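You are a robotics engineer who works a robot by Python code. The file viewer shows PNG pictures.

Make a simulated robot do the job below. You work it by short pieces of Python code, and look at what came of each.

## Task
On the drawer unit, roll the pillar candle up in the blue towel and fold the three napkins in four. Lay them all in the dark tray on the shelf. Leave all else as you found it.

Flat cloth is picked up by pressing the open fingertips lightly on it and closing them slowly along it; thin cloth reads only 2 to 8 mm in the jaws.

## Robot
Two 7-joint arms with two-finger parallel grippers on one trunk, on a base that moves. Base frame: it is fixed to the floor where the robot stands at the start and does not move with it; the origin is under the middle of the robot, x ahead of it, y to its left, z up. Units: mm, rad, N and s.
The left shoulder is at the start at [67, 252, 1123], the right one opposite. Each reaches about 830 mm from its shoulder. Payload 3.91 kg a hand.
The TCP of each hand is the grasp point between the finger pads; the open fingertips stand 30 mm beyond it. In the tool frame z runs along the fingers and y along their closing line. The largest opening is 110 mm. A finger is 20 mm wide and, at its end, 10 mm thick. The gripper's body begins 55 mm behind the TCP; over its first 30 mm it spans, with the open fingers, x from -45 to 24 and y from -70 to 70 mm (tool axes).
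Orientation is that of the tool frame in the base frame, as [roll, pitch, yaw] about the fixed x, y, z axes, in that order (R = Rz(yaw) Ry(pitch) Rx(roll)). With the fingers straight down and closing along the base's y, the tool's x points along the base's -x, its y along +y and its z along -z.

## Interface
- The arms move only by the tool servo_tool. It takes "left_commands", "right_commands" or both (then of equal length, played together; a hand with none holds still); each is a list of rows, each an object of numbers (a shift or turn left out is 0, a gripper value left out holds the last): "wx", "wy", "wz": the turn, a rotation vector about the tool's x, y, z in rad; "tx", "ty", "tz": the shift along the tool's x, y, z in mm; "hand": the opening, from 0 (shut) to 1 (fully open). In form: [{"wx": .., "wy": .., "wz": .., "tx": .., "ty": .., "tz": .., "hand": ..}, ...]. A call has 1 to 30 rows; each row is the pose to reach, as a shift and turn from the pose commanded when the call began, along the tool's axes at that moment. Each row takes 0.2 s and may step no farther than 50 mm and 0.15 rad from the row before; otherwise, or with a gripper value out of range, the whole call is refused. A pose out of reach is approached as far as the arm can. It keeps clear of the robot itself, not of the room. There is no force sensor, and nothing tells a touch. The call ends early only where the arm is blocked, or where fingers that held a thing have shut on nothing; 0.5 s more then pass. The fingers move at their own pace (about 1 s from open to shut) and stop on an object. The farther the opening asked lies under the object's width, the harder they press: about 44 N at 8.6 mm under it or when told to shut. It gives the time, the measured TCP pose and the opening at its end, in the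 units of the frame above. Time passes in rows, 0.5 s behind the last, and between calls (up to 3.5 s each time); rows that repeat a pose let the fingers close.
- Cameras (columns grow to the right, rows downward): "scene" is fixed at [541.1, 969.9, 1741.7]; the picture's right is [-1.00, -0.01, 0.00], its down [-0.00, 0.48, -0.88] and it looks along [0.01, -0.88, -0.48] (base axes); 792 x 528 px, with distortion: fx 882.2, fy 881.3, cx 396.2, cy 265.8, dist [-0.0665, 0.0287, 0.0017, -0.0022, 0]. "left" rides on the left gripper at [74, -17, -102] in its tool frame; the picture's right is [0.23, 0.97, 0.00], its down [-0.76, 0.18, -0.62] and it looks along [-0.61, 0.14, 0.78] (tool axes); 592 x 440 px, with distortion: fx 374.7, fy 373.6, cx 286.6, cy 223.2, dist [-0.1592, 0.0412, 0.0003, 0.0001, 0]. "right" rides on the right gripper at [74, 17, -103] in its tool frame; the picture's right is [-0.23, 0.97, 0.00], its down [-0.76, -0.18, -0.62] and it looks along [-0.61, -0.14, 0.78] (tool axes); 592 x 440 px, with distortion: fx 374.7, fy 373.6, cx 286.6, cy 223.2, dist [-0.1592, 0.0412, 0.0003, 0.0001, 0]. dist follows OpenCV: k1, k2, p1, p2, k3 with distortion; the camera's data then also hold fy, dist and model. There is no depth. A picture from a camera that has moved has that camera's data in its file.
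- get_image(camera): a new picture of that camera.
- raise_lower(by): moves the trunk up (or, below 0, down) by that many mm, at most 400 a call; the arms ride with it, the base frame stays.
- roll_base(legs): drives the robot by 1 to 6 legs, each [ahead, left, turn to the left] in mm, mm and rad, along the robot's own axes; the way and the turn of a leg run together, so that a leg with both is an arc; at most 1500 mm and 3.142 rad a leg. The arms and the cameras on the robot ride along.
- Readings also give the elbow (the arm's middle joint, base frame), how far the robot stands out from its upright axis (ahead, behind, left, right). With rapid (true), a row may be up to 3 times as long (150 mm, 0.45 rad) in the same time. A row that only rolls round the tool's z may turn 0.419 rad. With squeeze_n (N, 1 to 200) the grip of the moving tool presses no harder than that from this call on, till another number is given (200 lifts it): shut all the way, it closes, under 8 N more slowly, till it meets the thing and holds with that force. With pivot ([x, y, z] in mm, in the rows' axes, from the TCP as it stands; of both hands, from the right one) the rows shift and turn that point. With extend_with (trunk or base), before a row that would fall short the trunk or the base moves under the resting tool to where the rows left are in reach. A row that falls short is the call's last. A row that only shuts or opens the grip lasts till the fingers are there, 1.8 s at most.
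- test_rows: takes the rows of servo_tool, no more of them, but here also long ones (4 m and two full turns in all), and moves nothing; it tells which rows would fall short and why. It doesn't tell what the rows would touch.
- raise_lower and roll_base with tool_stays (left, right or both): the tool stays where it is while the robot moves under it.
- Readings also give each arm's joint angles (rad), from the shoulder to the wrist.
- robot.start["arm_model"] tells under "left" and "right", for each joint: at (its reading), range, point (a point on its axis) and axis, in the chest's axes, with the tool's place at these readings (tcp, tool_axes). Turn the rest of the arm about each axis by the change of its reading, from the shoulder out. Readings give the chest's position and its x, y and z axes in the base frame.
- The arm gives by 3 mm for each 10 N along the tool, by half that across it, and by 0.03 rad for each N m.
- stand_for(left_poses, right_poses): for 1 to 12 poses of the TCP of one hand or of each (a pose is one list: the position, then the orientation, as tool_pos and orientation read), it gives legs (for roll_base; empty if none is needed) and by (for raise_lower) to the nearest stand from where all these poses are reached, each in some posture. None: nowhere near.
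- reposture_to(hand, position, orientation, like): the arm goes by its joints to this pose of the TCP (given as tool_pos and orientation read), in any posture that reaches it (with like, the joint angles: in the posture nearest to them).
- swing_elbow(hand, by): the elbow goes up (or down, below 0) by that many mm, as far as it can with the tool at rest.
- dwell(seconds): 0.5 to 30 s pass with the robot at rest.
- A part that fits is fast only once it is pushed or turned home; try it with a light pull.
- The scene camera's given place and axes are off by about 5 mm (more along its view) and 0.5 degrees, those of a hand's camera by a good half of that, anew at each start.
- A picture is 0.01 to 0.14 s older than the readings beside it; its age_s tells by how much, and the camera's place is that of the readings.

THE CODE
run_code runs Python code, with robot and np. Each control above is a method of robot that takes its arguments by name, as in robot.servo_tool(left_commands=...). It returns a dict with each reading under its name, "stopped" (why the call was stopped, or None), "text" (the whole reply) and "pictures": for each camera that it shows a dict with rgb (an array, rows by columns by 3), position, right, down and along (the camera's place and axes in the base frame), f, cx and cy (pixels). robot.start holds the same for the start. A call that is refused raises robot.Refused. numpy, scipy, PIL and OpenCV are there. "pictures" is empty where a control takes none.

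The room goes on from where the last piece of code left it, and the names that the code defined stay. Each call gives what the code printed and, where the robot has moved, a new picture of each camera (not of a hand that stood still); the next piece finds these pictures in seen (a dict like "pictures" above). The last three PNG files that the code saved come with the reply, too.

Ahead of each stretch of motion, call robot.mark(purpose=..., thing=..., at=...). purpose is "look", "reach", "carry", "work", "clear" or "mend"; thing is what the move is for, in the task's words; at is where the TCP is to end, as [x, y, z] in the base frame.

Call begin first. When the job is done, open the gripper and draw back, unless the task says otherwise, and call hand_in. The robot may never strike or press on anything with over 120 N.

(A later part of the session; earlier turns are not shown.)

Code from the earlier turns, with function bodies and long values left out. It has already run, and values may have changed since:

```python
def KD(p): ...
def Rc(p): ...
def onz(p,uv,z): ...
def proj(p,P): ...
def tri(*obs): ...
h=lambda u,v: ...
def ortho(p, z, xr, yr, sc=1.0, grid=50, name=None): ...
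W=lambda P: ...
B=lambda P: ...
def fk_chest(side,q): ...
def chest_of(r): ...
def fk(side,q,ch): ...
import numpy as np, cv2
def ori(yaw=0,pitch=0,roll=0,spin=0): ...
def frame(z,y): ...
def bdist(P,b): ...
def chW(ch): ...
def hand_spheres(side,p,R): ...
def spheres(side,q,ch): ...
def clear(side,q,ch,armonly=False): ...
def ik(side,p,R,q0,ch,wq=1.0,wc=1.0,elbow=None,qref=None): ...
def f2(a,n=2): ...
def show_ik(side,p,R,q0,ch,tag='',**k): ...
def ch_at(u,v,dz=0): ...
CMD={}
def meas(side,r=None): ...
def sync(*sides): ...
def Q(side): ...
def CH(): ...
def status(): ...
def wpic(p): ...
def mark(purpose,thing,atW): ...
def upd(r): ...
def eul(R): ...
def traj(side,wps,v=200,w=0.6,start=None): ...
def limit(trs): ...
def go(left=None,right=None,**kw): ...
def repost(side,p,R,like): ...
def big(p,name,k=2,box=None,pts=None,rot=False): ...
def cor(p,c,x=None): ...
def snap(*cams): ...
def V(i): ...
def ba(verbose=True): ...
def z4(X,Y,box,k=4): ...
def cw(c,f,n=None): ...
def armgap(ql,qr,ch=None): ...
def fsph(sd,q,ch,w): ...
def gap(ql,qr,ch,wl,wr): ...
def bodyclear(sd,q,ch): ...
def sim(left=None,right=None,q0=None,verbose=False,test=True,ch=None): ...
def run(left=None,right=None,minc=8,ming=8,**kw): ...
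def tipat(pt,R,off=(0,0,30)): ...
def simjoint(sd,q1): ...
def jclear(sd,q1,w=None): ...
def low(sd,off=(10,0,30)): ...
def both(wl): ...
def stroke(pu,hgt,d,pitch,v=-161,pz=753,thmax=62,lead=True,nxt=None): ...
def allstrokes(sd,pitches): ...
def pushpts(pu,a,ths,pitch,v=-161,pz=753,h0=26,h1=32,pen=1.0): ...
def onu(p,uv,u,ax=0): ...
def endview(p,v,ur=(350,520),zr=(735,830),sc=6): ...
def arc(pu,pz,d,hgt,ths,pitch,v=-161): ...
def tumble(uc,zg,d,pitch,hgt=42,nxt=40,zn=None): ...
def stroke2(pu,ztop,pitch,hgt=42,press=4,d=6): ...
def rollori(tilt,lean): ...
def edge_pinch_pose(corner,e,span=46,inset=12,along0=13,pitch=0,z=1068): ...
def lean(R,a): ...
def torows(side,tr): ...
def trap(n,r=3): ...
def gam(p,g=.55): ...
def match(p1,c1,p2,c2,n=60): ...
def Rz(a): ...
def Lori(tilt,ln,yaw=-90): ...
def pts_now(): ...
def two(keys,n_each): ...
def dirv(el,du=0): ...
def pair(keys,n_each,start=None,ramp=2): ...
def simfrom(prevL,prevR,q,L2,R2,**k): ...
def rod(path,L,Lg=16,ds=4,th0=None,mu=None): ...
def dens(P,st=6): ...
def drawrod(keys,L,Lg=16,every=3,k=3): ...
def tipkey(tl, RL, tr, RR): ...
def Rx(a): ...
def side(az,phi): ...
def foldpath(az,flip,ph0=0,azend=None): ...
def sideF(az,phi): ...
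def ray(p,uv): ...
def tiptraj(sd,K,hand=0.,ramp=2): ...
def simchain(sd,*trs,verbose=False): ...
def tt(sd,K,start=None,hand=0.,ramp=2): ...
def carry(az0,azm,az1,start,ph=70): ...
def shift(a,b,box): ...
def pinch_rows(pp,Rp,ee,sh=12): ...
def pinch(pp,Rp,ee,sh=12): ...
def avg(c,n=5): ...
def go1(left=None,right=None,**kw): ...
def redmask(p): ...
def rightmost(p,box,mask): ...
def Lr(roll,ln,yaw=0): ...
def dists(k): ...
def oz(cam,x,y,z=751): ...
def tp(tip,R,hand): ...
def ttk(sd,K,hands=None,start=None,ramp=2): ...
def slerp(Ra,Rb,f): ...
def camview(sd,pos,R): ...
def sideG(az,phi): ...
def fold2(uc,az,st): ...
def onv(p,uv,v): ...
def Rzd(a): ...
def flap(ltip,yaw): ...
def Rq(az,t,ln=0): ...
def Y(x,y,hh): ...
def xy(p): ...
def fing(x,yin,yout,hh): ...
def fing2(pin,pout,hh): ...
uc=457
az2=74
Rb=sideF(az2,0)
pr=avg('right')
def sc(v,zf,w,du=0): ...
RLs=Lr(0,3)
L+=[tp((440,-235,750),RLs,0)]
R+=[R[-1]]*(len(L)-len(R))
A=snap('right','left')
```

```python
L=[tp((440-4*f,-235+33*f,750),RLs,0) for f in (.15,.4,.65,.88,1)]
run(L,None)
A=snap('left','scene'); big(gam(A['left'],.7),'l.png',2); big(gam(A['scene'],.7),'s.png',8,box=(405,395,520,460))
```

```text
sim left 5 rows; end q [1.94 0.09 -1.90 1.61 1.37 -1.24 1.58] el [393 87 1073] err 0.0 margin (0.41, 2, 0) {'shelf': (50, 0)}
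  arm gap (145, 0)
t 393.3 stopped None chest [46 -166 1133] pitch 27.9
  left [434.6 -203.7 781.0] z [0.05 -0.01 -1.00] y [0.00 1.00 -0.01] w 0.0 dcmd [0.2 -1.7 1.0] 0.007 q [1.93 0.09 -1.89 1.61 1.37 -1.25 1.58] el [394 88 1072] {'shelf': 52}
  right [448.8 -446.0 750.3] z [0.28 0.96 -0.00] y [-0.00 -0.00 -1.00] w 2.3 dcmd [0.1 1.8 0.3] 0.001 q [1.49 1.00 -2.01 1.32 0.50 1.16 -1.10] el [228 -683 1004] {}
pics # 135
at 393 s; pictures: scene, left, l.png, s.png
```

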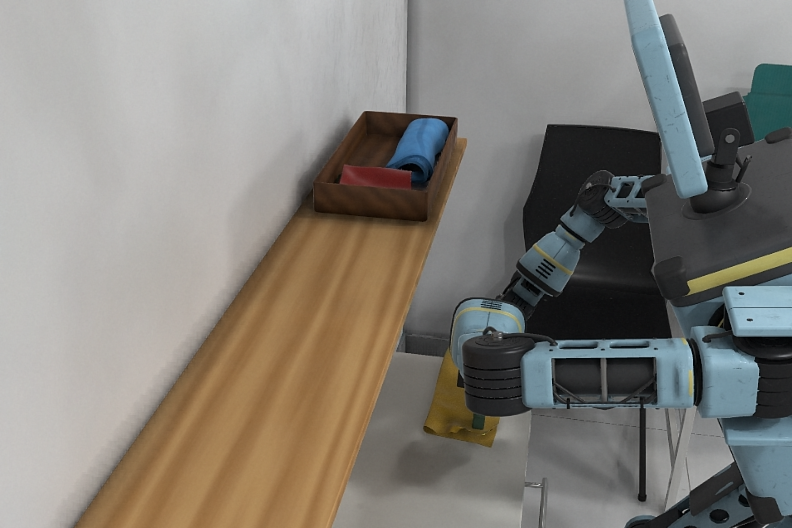

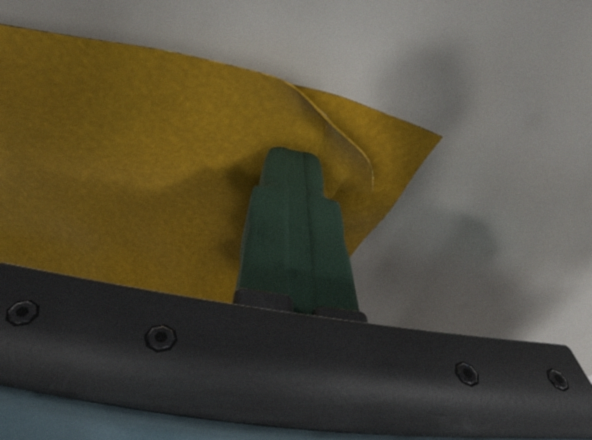

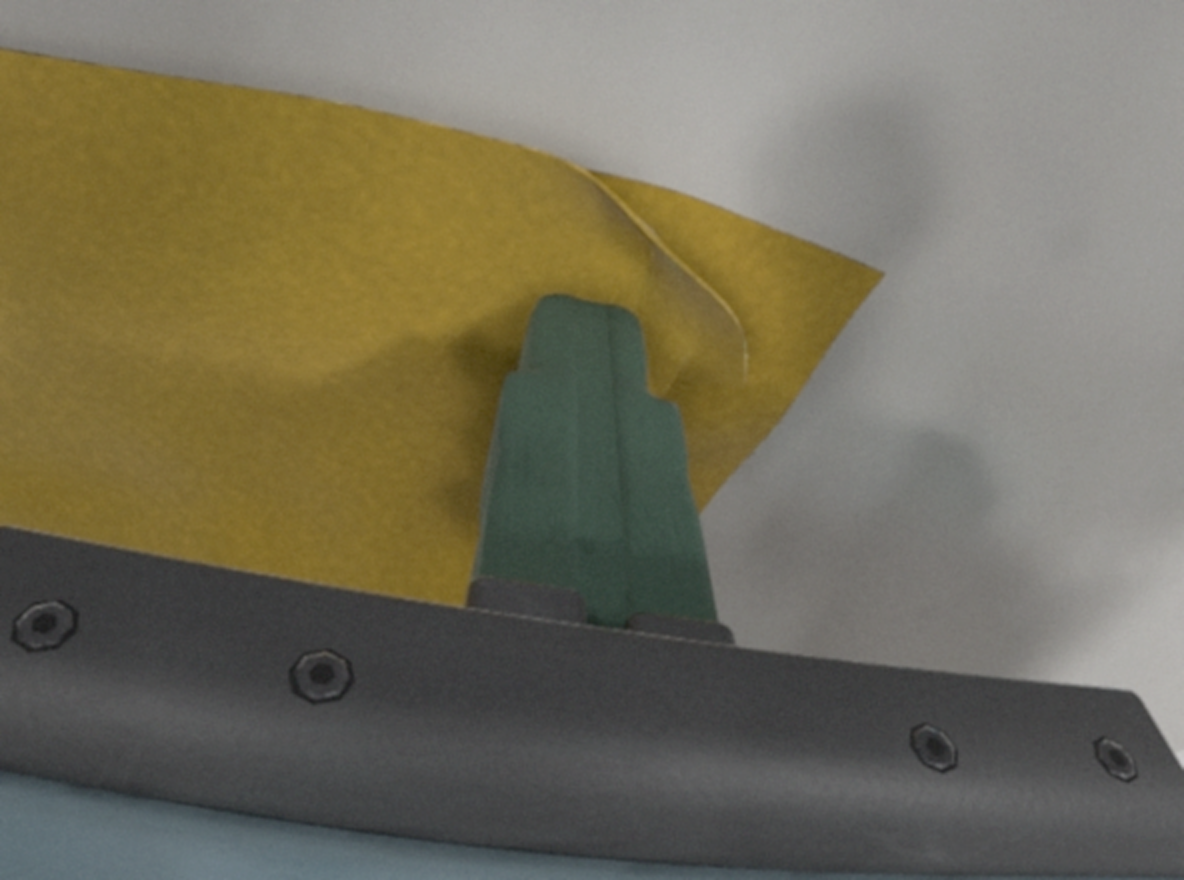

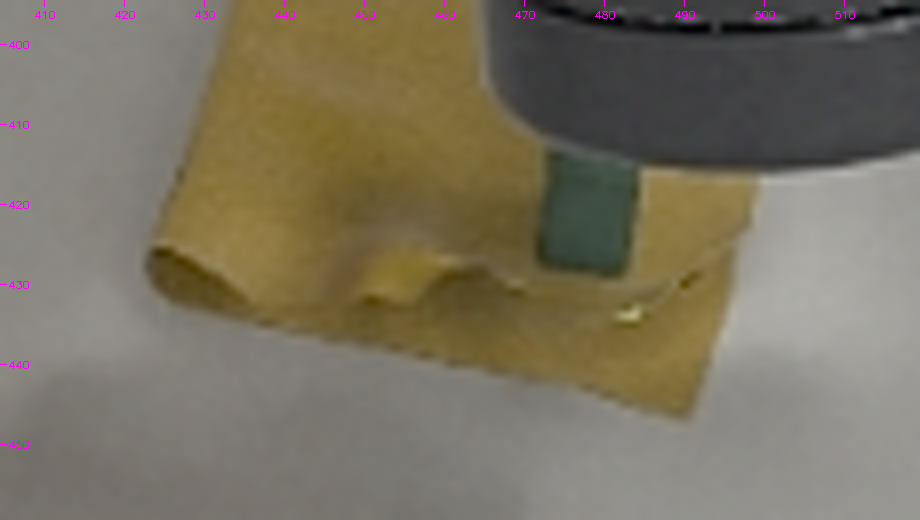

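```python
L=[tp((436,-203,755),RLs,0),tp((434,-201,772),RLs,0),tp((428,-195,805),Lr(1,4),0),tp((420,-187,838),Lr(2,5),0)]
mark('clear','yellow napkin',L[-1][0]); run(L,None)
A=snap('left','scene'); pl=avg('left'); big(gam(pl,.7),'l.png',2); big(gam(A['scene'],.7),'s.png',8,box=(405,395,520,460))
```

```text
sim left 4 rows; end q [2.08 0.19 -1.79 1.85 1.44 -1.33 1.67] el [395 122 1124] err 0.0 margin (0.49, 2, 0) {'shelf': (47, 1)}
  arm gap (170, 0)
t 394.6 stopped None chest [46 -166 1132] pitch 28.0
  left [417.7 -185.7 867.7] z [0.09 -0.04 -1.00] y [0.01 1.00 -0.04] w 0.0 dcmd [0.3 0.3 -0.2] 0.003 q [2.10 0.20 -1.81 1.85 1.45 -1.31 1.67] el [396 121 1128] {'shelf': 57}
  right [448.8 -447.1 750.0] z [0.28 0.96 -0.00] y [-0.00 -0.00 -1.00] w 2.3 dcmd [0.1 0.7 0.0] 0.001 q [1.49 1.00 -2.01 1.32 0.50 1.16 -1.10] el [228 -684 1003] {}
pics # 136
pics # 137
at 395 s; pictures: scene, left, l.png, s.png
```

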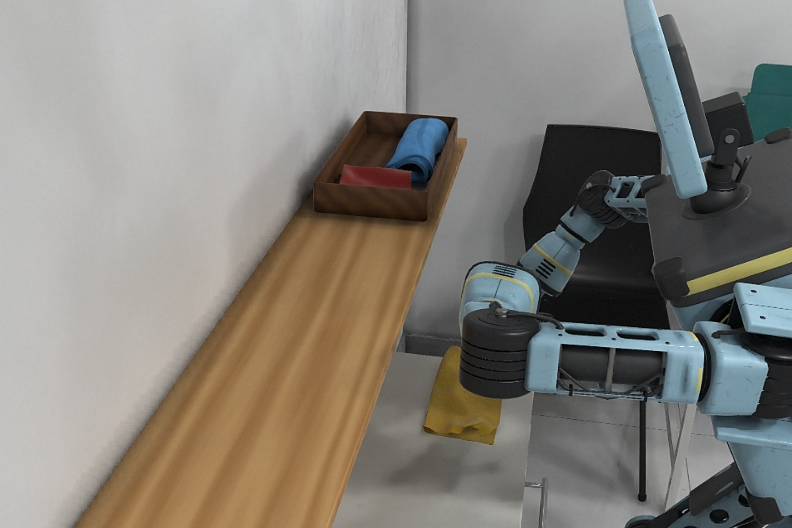

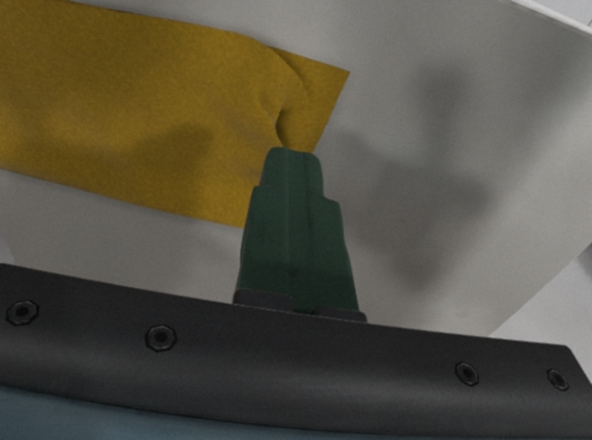

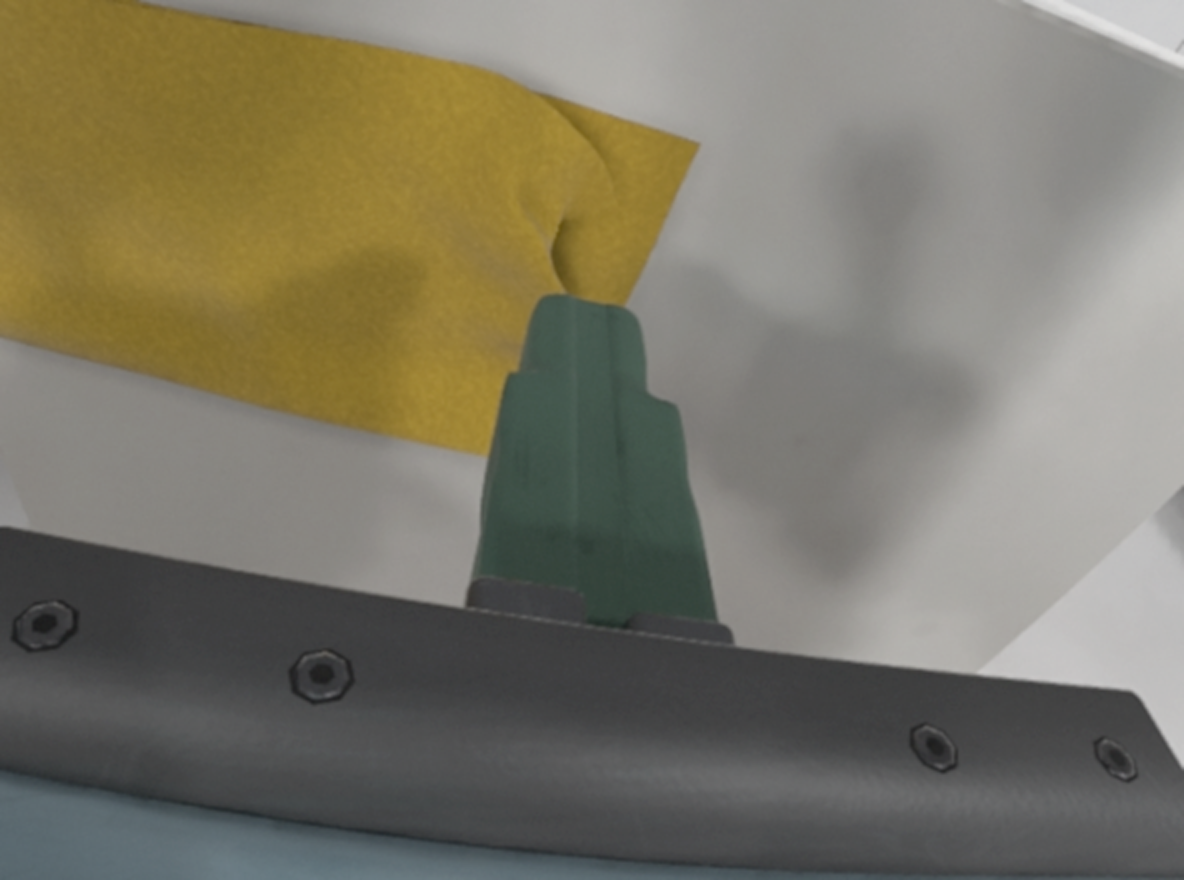

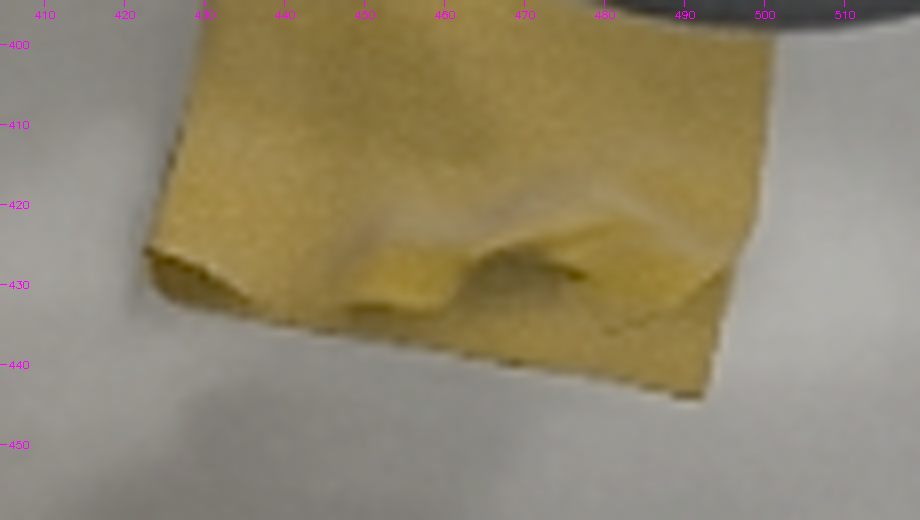

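```python
R=ttk('right',[((uc,-465,790),sideF(az2,26),5),((uc,-510,863),sideF(az2,62),7)],hands=(0,0))
L=ttk('left',[((405,-135,960),Lr(6,4),5),((420,-40,1120),Lr(15,-4),7)],hands=(0,.43))
mark('work','yellow napkin',R[-1][0])
run(L,R)
A=snap('left','right','scene'); big(gam(A['left'],.7),'l.png',3,box=(0,0,330,220)); big(A['scene'],'s.png',4,box=(380,270,560,430)); big(gam(A['right'],.7),'r.png',2)
```

```text
sim left 12 rows; end q [2.42 0.71 -1.37 1.86 2.12 -1.67 1.28] el [316 280 1223] err 0.0 margin (0.34, 6, 11) {'shelf': (60, 0), 'body': (79, 10)}
sim right 12 rows; end q [2.50 1.44 -2.28 2.03 -1.32 0.82 0.48] el [132 -745 1133] err 0.2 margin (0.22, 3, 7) {'shelf': (54, 11)}
  arm gap (245, 0)
t 397.4 stopped None chest [46 -166 1132] pitch 28.0
  left [422.4 -31.0 1148.4] z [-0.07 -0.26 -0.96] y [-0.01 0.97 -0.26] w 46.9 dcmd [0.4 1.3 -0.5] 0.004 q [2.42 0.71 -1.37 1.86 2.12 -1.67 1.28] el [316 281 1223] {}
  right [449.3 -523.1 888.8] z [0.27 0.45 -0.85] y [-0.00 -0.88 -0.47] w 2.3 dcmd [0.6 0.5 0.3] 0.005 q [2.33 1.45 -2.09 2.02 -1.34 0.85 0.50] el [132 -745 1126] {'shelf': 53}
pics # 138
at 398 s; pictures: scene, right, left, l.png, s.png, r.png
```

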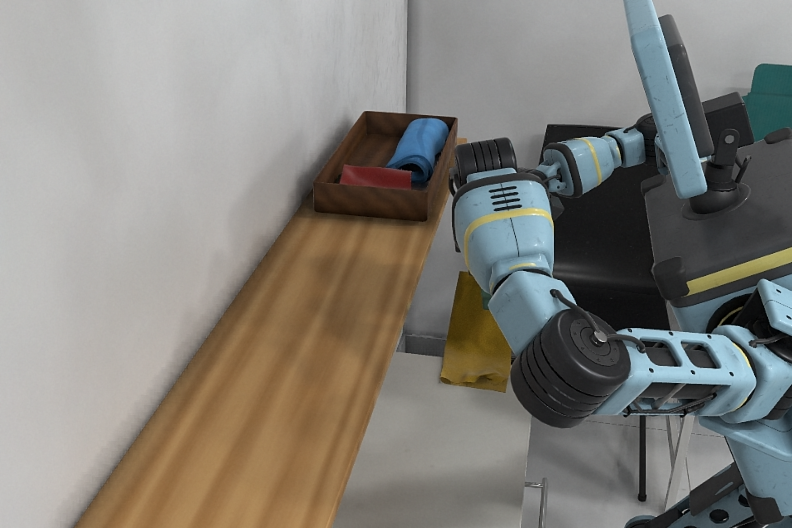

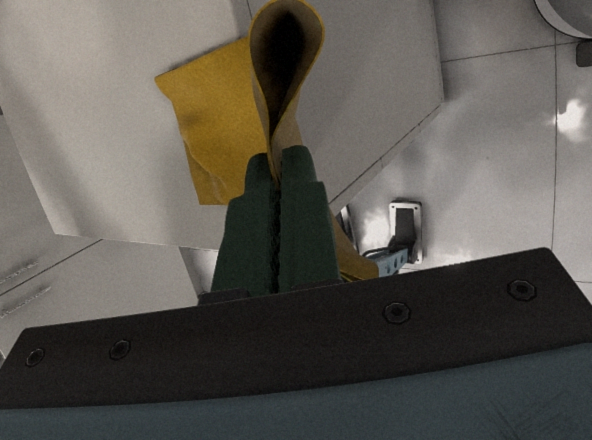

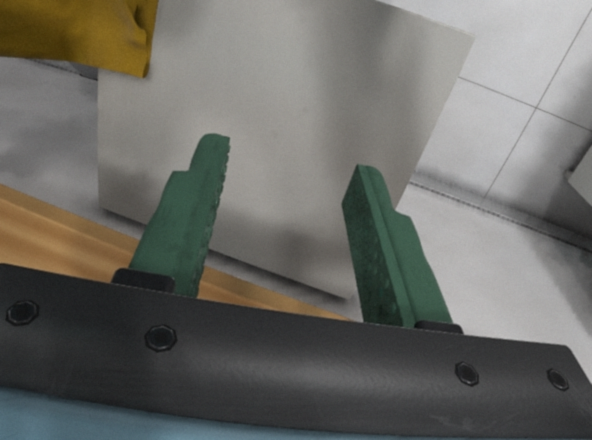

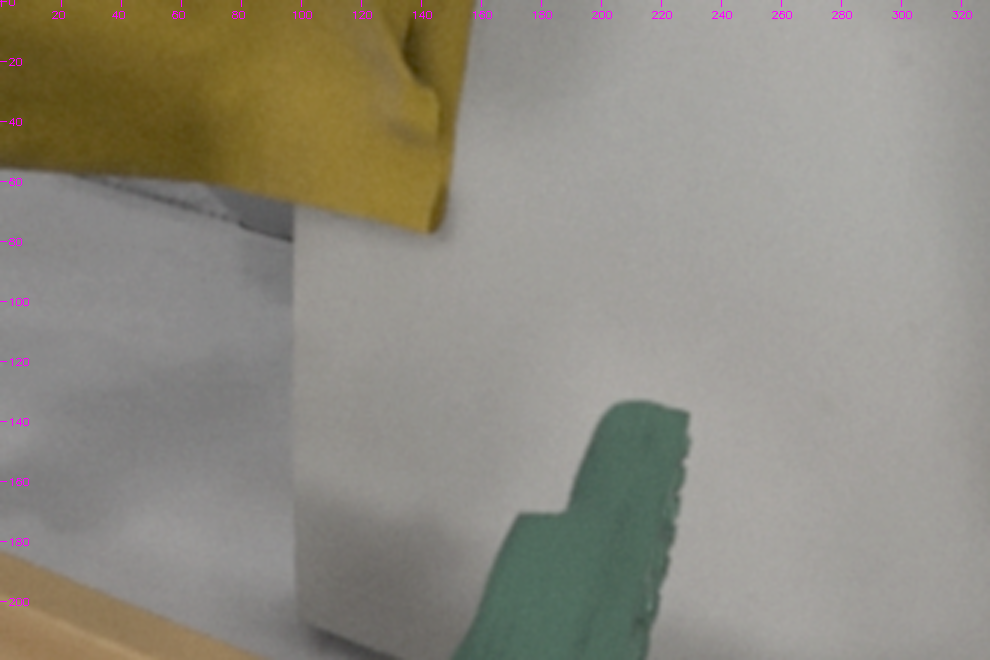

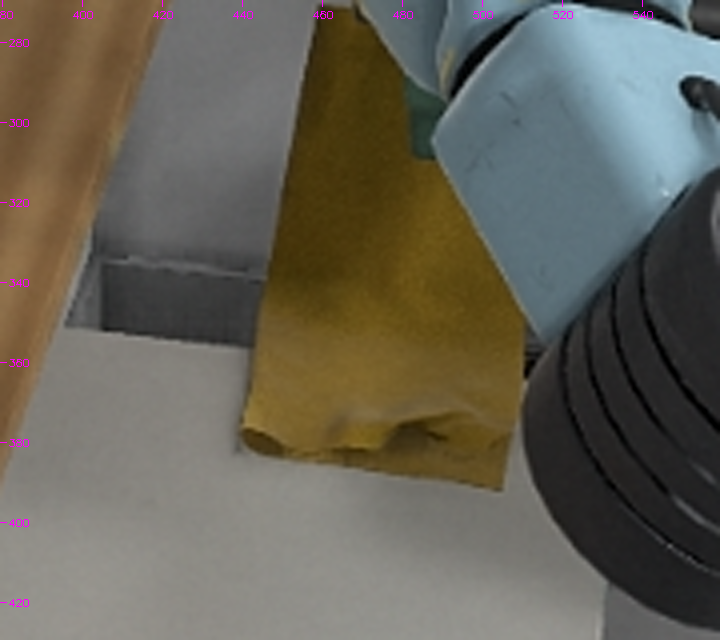

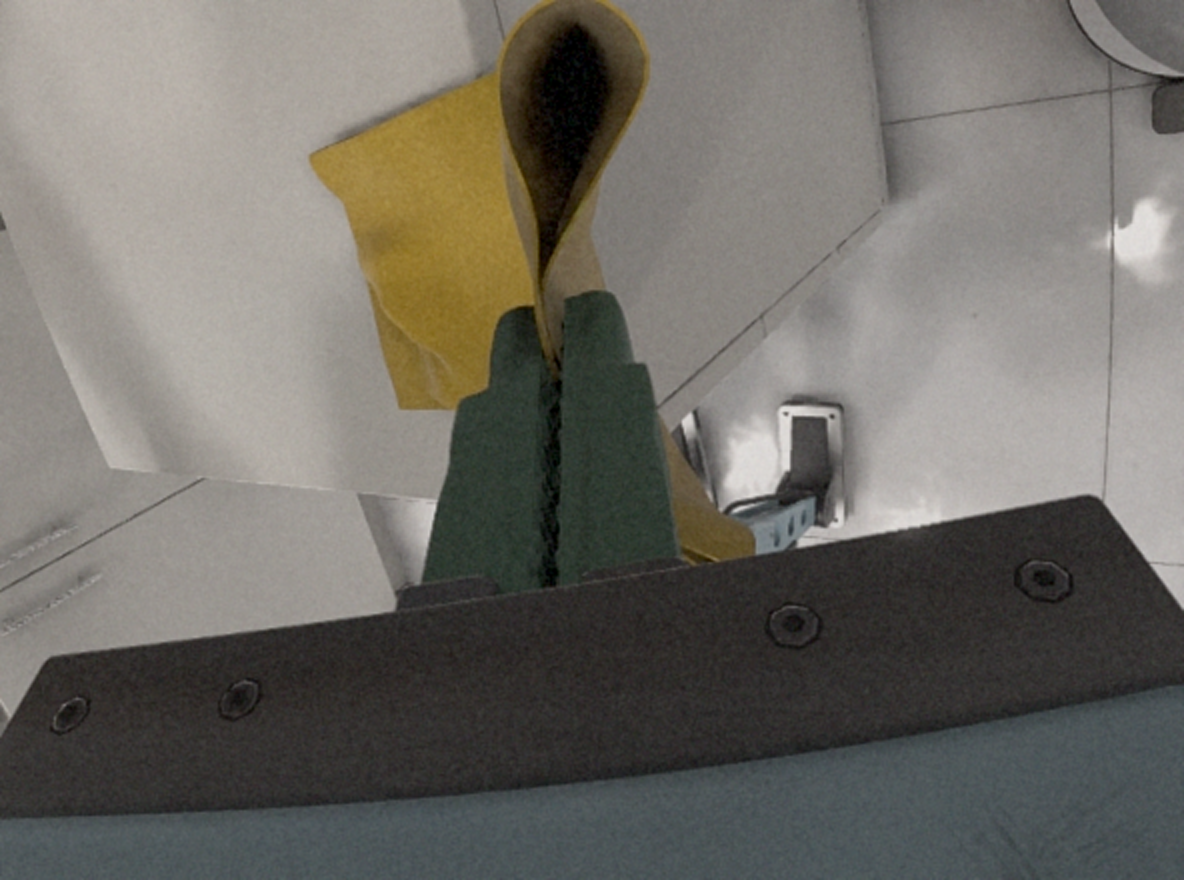

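```python
print(np.round(onz(A['left'],np.array((146,77.)),752)),np.round(onz(A['left'],np.array((157,8.)),751)))
print(np.round(onz(A['scene'],np.array((380+503/4,270+490/4)),751)),np.round(onz(A['scene'],np.array((380+250/4,270+452/4)),752)))
print(oz('right',310,156,760),oz('right',399,408,749),oz('right',369,285,749))
```

```text
[ 528. -328.  752.] [ 428. -320.  751.]
[ 399. -311.  751.] [ 519. -317.  752.]
[ 516.5 -331.7  760. ] [ 394.6 -324.7  749. ] [ 455.9 -331.1  749. ]
at 398 s; pictures: none, as the robot has not moved
```

```python
R=ttk('right',[((uc,-480,884),sideF(az2,76),2),((uc,-447,886),sideF(az2,88),2),((uc,-413,864),sideF(az2,98),2),((uc,-374,810),sideF(az2,108),3)],hands=(0,0))
run(None,R)
A=snap('left','right','scene'); big(gam(A['right'],.7),'r.png',2); big(A['scene'],'s.png',4,box=(380,270,560,430))
```

```text
sim right 10 rows; end q [2.23 0.57 -2.14 2.11 -1.99 1.40 1.58] el [355 -578 1157] err 0.1 margin (0.28, 4, 5) {'shelf': (29, 4), 'tray': (53, 4)}
  arm gap (215, 9)
t 400.1 stopped None chest [47 -167 1128] pitch 28.3
  left [422.3 -31.9 1148.8] z [-0.06 -0.26 -0.96] y [-0.01 0.97 -0.26] w 46.9 dcmd [0.3 0.3 -0.1] 0.005 q [2.43 0.71 -1.36 1.85 2.12 -1.67 1.28] el [317 280 1221] {}
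  right [448.8 -364.7 838.0] z [0.28 -0.30 -0.91] y [0.00 -0.95 0.31] w 2.3 dcmd [0.1 0.4 0.6] 0.004 q [2.26 0.57 -2.16 2.12 -1.98 1.39 1.59] el [357 -576 1160] {}
pics # 139
at 400 s; pictures: scene, right, r.png, s.png
```

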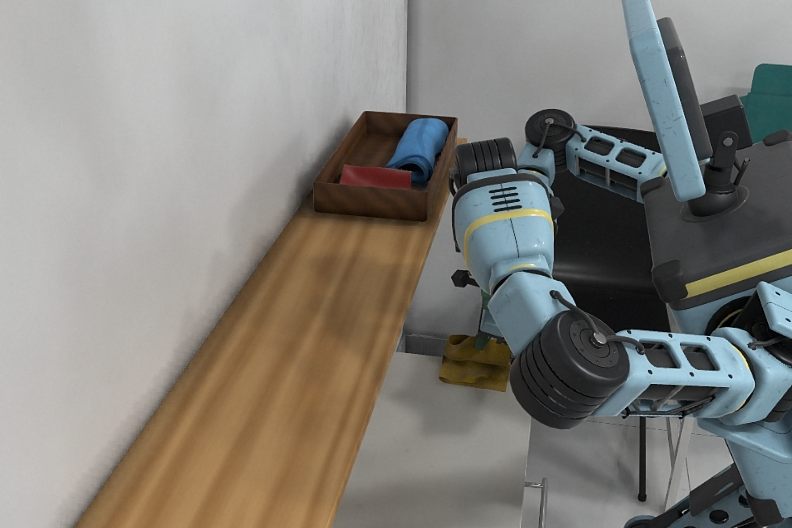

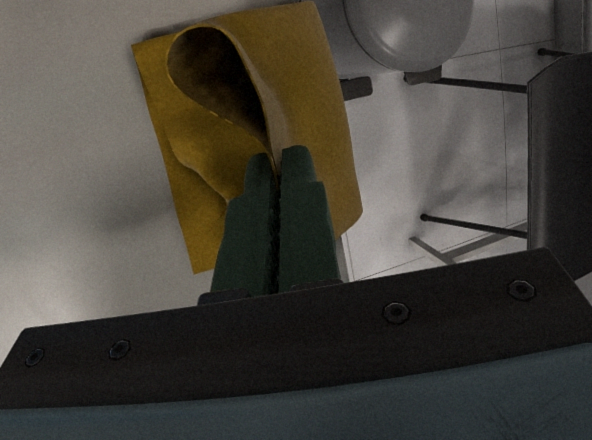

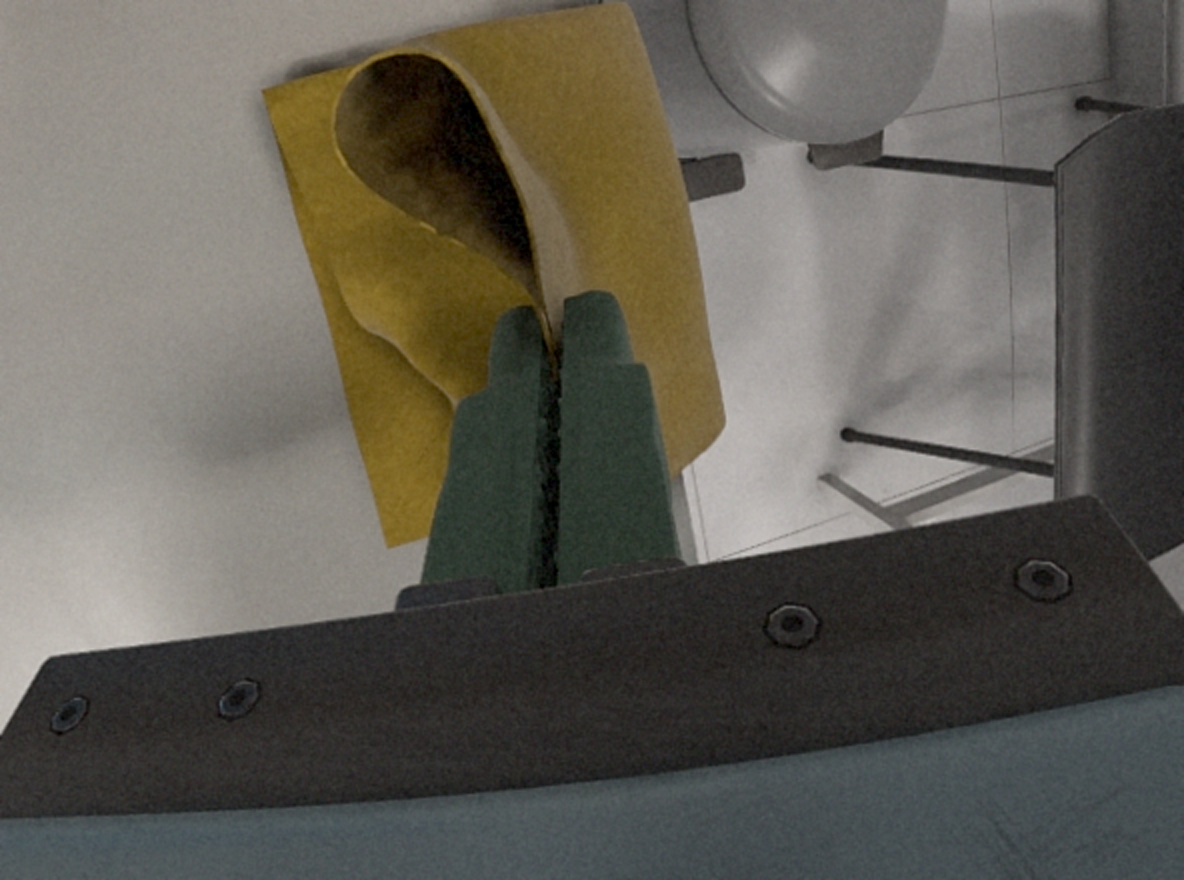

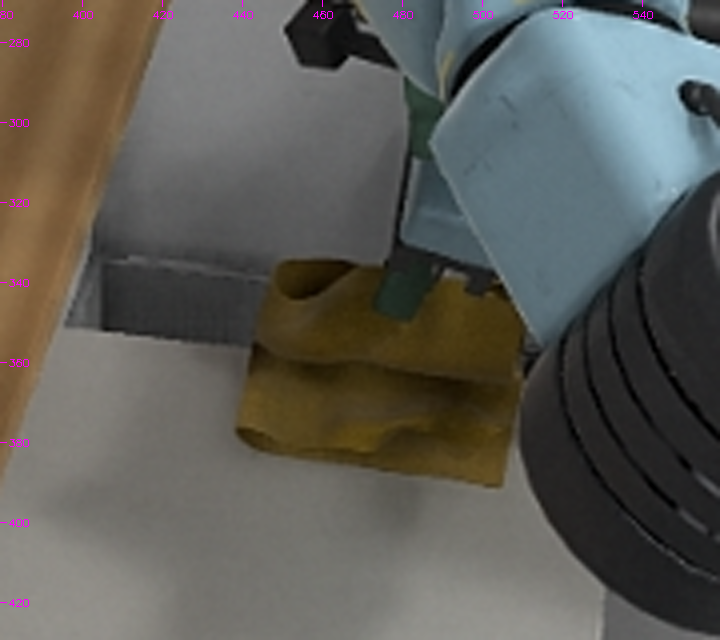

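```python
for n,(c,x,y,z) in dict(end1=('right',262,91,756),end2=('right',388,547,749),end3=('right',335,335,749),loop1=('right',628,5,750),loop2=('right',700,280,745),loop3=('right',724,425,745),edge2=('right',684,500,747)).items():
    print(n,oz(c,x,y,z))
R=ttk('right',[((uc,-355,782),sideF(az2,115),2),((uc+1,-341,765),sideF(az2,120),2)],hands=(0,0))
run(None,R)
A=snap('left','right','scene'); big(gam(A['right'],.7),'r.png',2); big(A['scene'],'s.png',4,box=(380,270,560,430))
```

```text
end1 [ 523.6 -327.2  756. ]
end2 [ 395.6 -319.8  749. ]
end3 [ 460.3 -325.5  749. ]
loop1 [ 525.8 -423.7  750. ]
loop2 [ 447.  -431.5  745. ]
loop3 [ 399.3 -431.5  745. ]
edge2 [ 379. -413.  747.]
sim right 4 rows; end q [2.13 0.29 -2.20 1.92 -1.97 1.52 1.66] el [391 -489 1124] err 0.0 margin (0.37, 3, 3) {'shelf': (64, 3), 'unit': (48, 3)}
  arm gap (194, 3)
t 401.4 stopped None chest [47 -167 1128] pitch 28.3
  left [422.5 -31.8 1148.4] z [-0.06 -0.26 -0.96] y [-0.01 0.97 -0.26] w 46.9 dcmd [0.5 0.5 -0.5] 0.005 q [2.43 0.71 -1.37 1.85 2.12 -1.67 1.28] el [317 280 1221] {}
  right [450.1 -325.9 790.5] z [0.28 -0.48 -0.83] y [0.00 -0.87 0.50] w 2.3 dcmd [0.4 0.7 0.5] 0.004 q [2.13 0.29 -2.19 1.92 -1.97 1.53 1.66] el [391 -490 1122] {'unit': 49}
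pics # 140
at 402 s; pictures: scene, right, r.png, s.png
```

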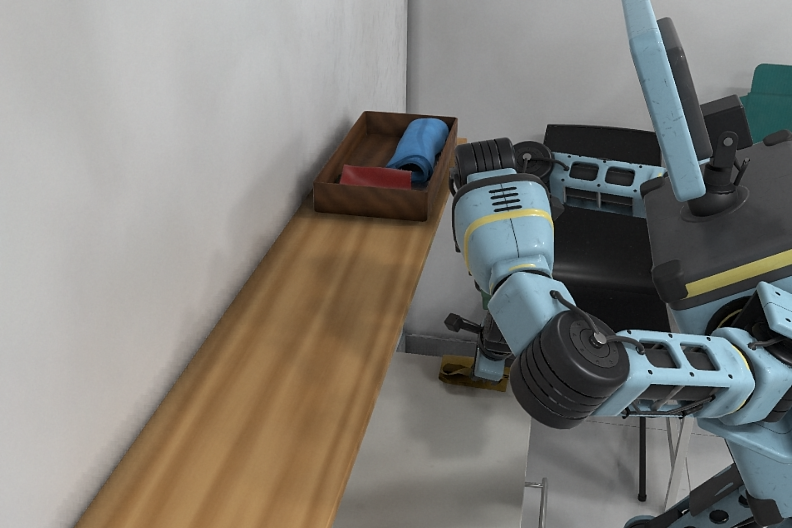

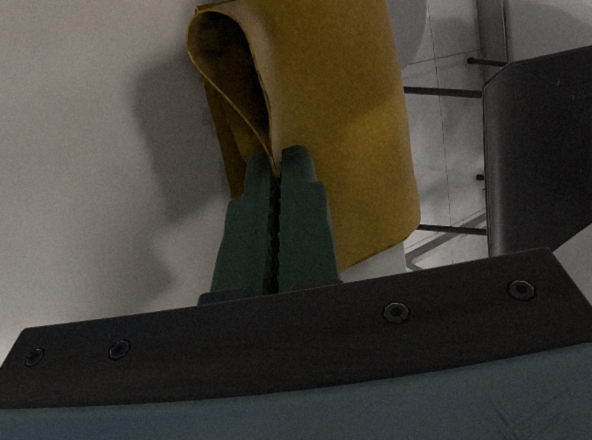

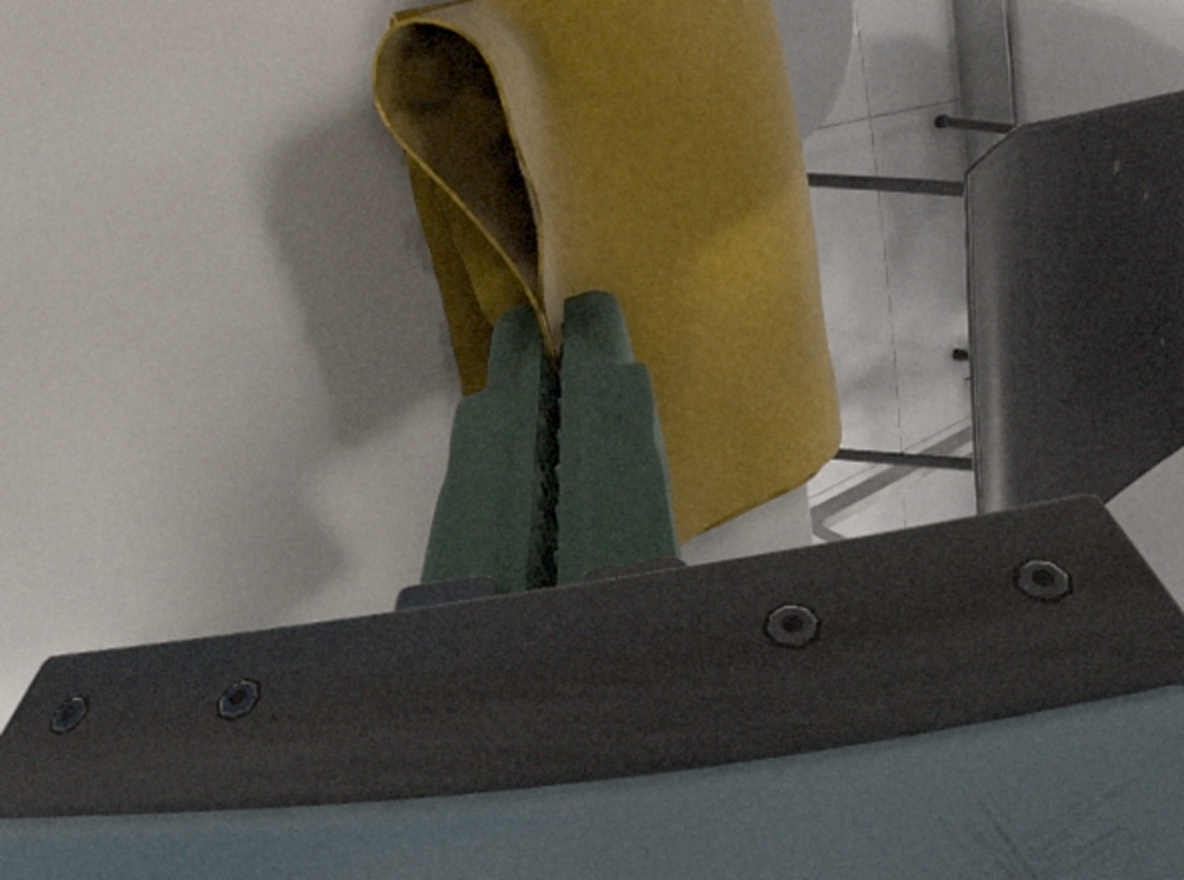

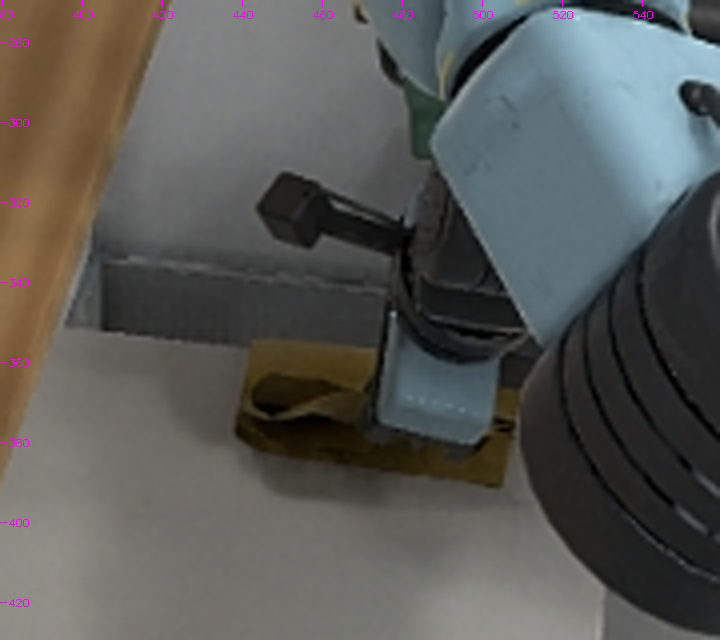

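```python
Rl=sideF(az2,120)
z=756
go(right=[tp((uc+1,-342,760),Rl,0),tp((uc+1,-343,z),Rl,0)])
for k in range(3):
    dz=meas('right')[0][2]-CMD['right'][0][2]; print(z,'dz %.1f'%dz)
    if dz>1.2: break
    z-=2; go(right=[tp((uc+1,-343,z),Rl,0)])
status()
A=snap('right','scene'); big(gam(A['right'],.6),'r.png',2)
```

```text
756 dz 0.4
754 dz 2.3
t 402.7 stopped None chest [47 -166 1129] pitch 28.3
  left [422.1 -31.6 1148.4] z [-0.06 -0.26 -0.96] y [-0.01 0.97 -0.26] w 46.9 dcmd [0.1 0.6 -0.5] 0.005 q [2.43 0.71 -1.37 1.85 2.12 -1.67 1.28] el [317 280 1221] {}
  right [450.5 -328.0 781.3] z [0.28 -0.48 -0.83] y [0.00 -0.87 0.50] w 2.3 dcmd [0.8 0.6 2.3] 0.001 q [2.11 0.29 -2.20 1.91 -1.99 1.52 1.66] el [391 -491 1116] {'unit': 39}
pics # 141
at 403 s; pictures: scene, right, r.png
```

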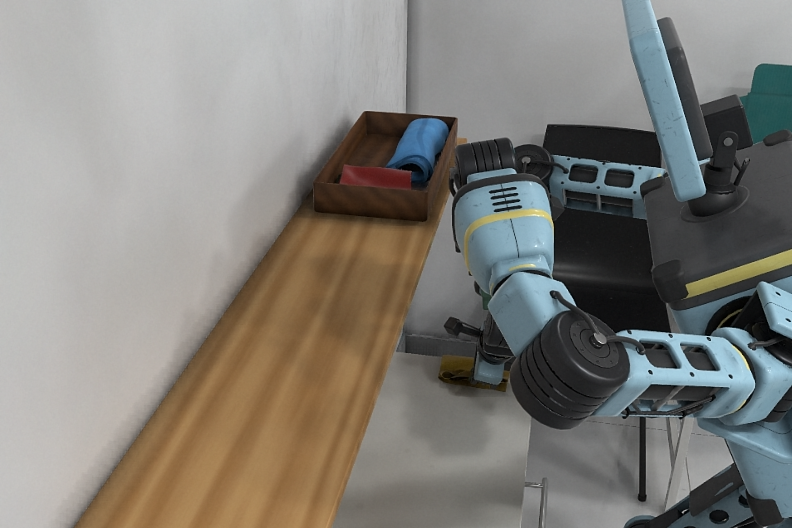

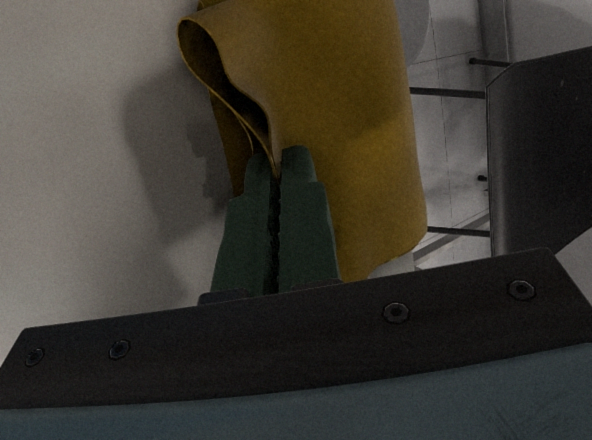

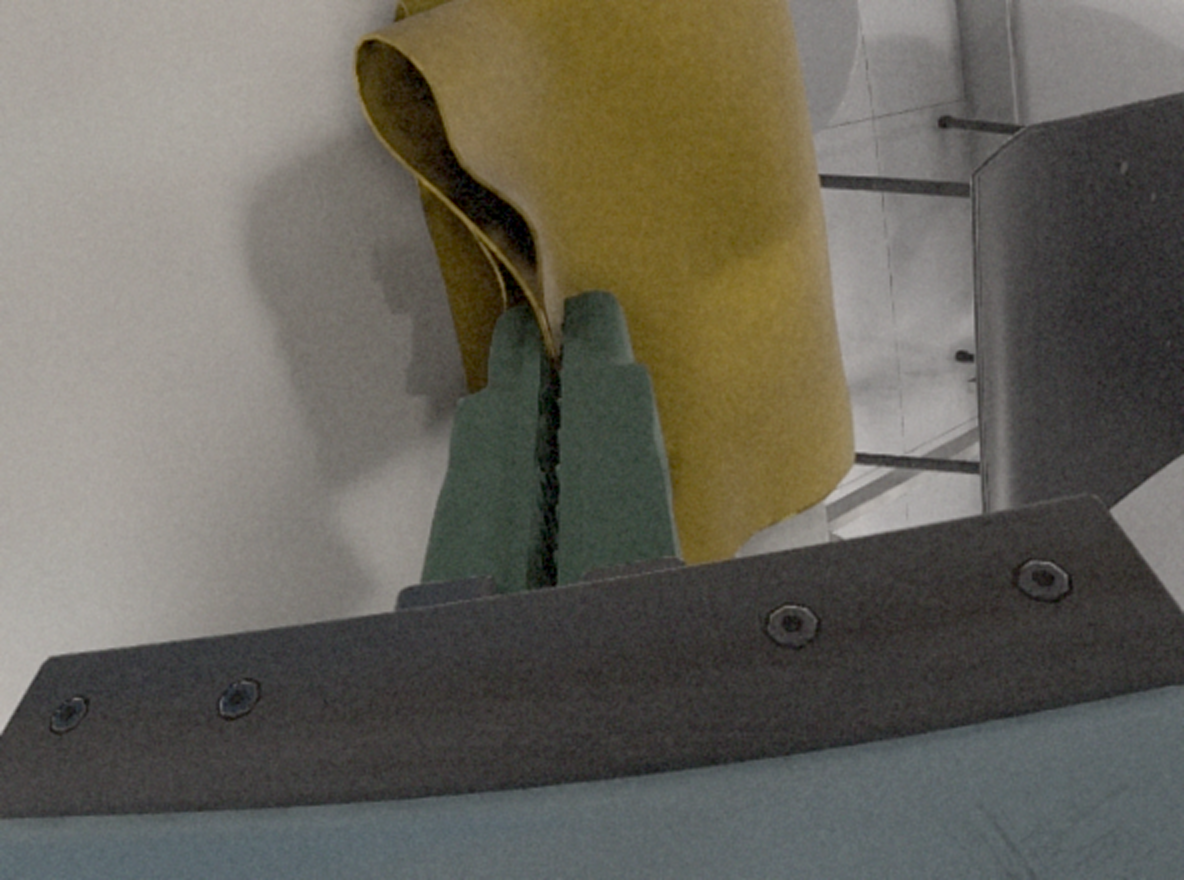

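```python
run(None,[tp((uc+1,v,754.7),Rl,0) for v in (-339,-332,-326)])
A=snap('right','scene','left'); big(gam(A['right'],.6),'r.png',2); big(A['scene'],'s.png',4,box=(380,270,560,430))
```

```text
sim right 3 rows; end q [2.09 0.25 -2.18 1.87 -1.97 1.53 1.67] el [394 -475 1111] err 0.0 margin (0.37, 3, 0) {'shelf': (65, 2), 'unit': (38, 2)}
  arm gap (190, 2)
t 403.6 stopped None chest [47 -166 1128] pitch 28.3
  left [422.1 -31.6 1148.3] z [-0.06 -0.26 -0.96] y [-0.01 0.97 -0.26] w 46.9 dcmd [0.1 0.6 -0.6] 0.005 q [2.43 0.71 -1.37 1.85 2.12 -1.67 1.28] el [317 280 1221] {}
  right [450.1 -311.8 781.3] z [0.28 -0.48 -0.83] y [0.00 -0.87 0.50] w 2.3 dcmd [0.3 -0.2 1.6] 0.001 q [2.10 0.25 -2.18 1.88 -1.97 1.54 1.67] el [393 -476 1112] {'unit': 39}
pics # 142
at 404 s; pictures: scene, right, r.png, s.png
```

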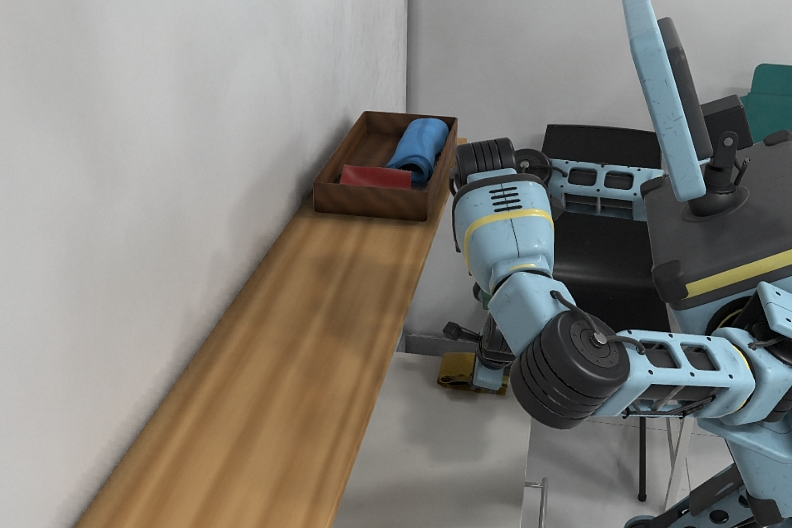

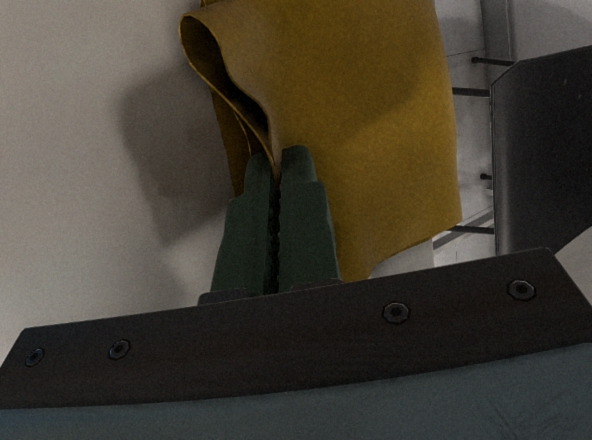

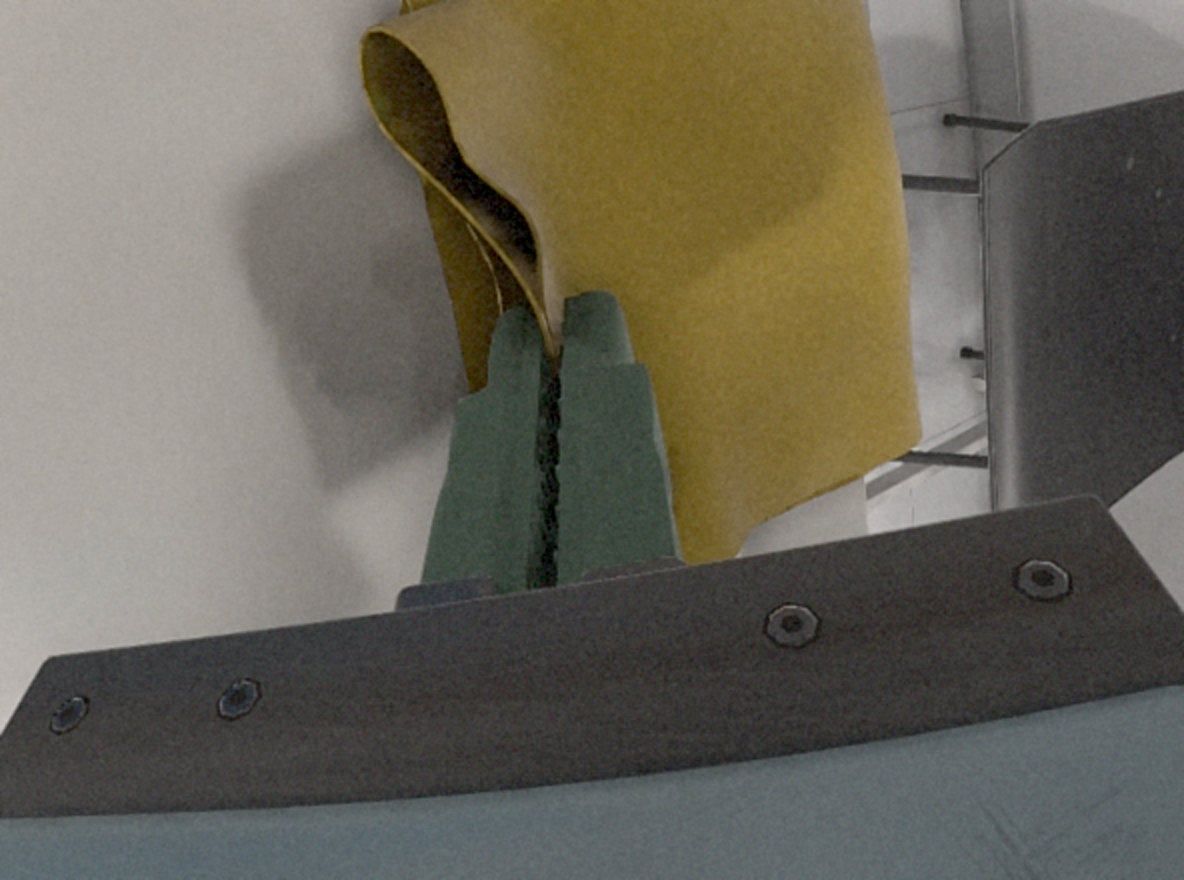

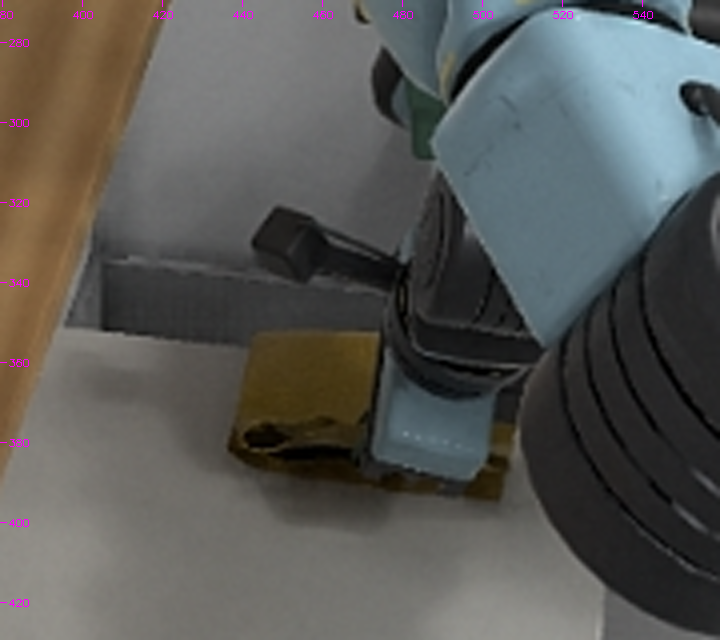

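```python
Rrel=[tp((uc+1,-325,762),Rl,0),tp((uc+1,-324,767),Rl,.12),tp((uc+1,-324,772),Rl,.28),tp((uc+1,-324,772),Rl,.28)]
Sw=ttk('right',[((uc,-321,798),sideF(72,112),2),((uc-8,-385,830),sideF(68,78),6),((uc-14,-473,800),sideF(64,32),7),((uc-16,-476,742),sideF(62,0),6)],hands=(.28,.3,.45,.5),start=Rrel[-1])
r=sim(None,Rrel+Sw)
if r['ok'] and r['clear']>15:
    mark('clear','yellow napkin',Sw[1][0]); run(None,Rrel[:3])
    mark('reach','yellow napkin',Sw[-1][0]); run(None,Sw)
    A=snap('left','right','scene'); big(gam(A['right'],.7),'r.png',2); big(A['scene'],'s.png',6,box=(410,320,540,420)); big(gam(A['left'],.7),'l.png',4,box=(0,0,250,160))
```

```text
sim right 25 rows; end q [1.25 1.16 -1.76 1.39 0.54 1.11 -1.16] el [171 -711 998] err 0.7 margin (0.21, 4, 11) {'shelf': (63, 3), 'unit': (45, 0)}
  arm gap (170, 5)
sim right 3 rows; end q [2.12 0.25 -2.16 1.90 -1.94 1.56 1.66] el [393 -478 1122] err 0.0 margin (0.39, 3, 0) {'shelf': (63, 2), 'unit': (45, 0)}
  arm gap (178, 2)
t 404.7 stopped None chest [46 -166 1132] pitch 28.0
  left [422.5 -31.5 1147.8] z [-0.07 -0.26 -0.96] y [-0.02 0.97 -0.26] w 46.9 dcmd [0.5 0.7 -1.1] 0.004 q [2.41 0.71 -1.37 1.86 2.12 -1.67 1.28] el [316 281 1223] {}
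  right [450.1 -309.3 796.8] z [0.27 -0.48 -0.83] y [0.00 -0.87 0.50] w 31.4 dcmd [0.4 0.3 -0.2] 0.002 q [2.12 0.25 -2.17 1.89 -1.94 1.54 1.66] el [393 -476 1125] {'unit': 55}
sim right 21 rows; end q [1.23 1.15 -1.74 1.38 0.53 1.11 -1.16] el [171 -710 998] err 0.8 margin (0.21, 4, 7) {'shelf': (63, 0), 'unit': (62, 0)}
  arm gap (170, 1)
t 409.8 stopped None chest [46 -166 1132] pitch 28.0
  left [422.6 -31.5 1147.9] z [-0.06 -0.26 -0.96] y [-0.01 0.97 -0.26] w 46.9 dcmd [0.6 0.7 -1.0] 0.005 q [2.42 0.71 -1.37 1.86 2.12 -1.67 1.28] el [316 281 1223] {}
  right [427.2 -502.4 742.8] z [0.47 0.88 -0.00] y [-0.00 -0.00 -1.00] w 55.1 dcmd [0.3 0.1 0.8] 0.003 q [1.20 1.15 -1.70 1.38 0.51 1.10 -1.14] el [167 -711 997] {}
pics # 143
at 410 s; pictures: scene, right, r.png, s.png, l.png
```

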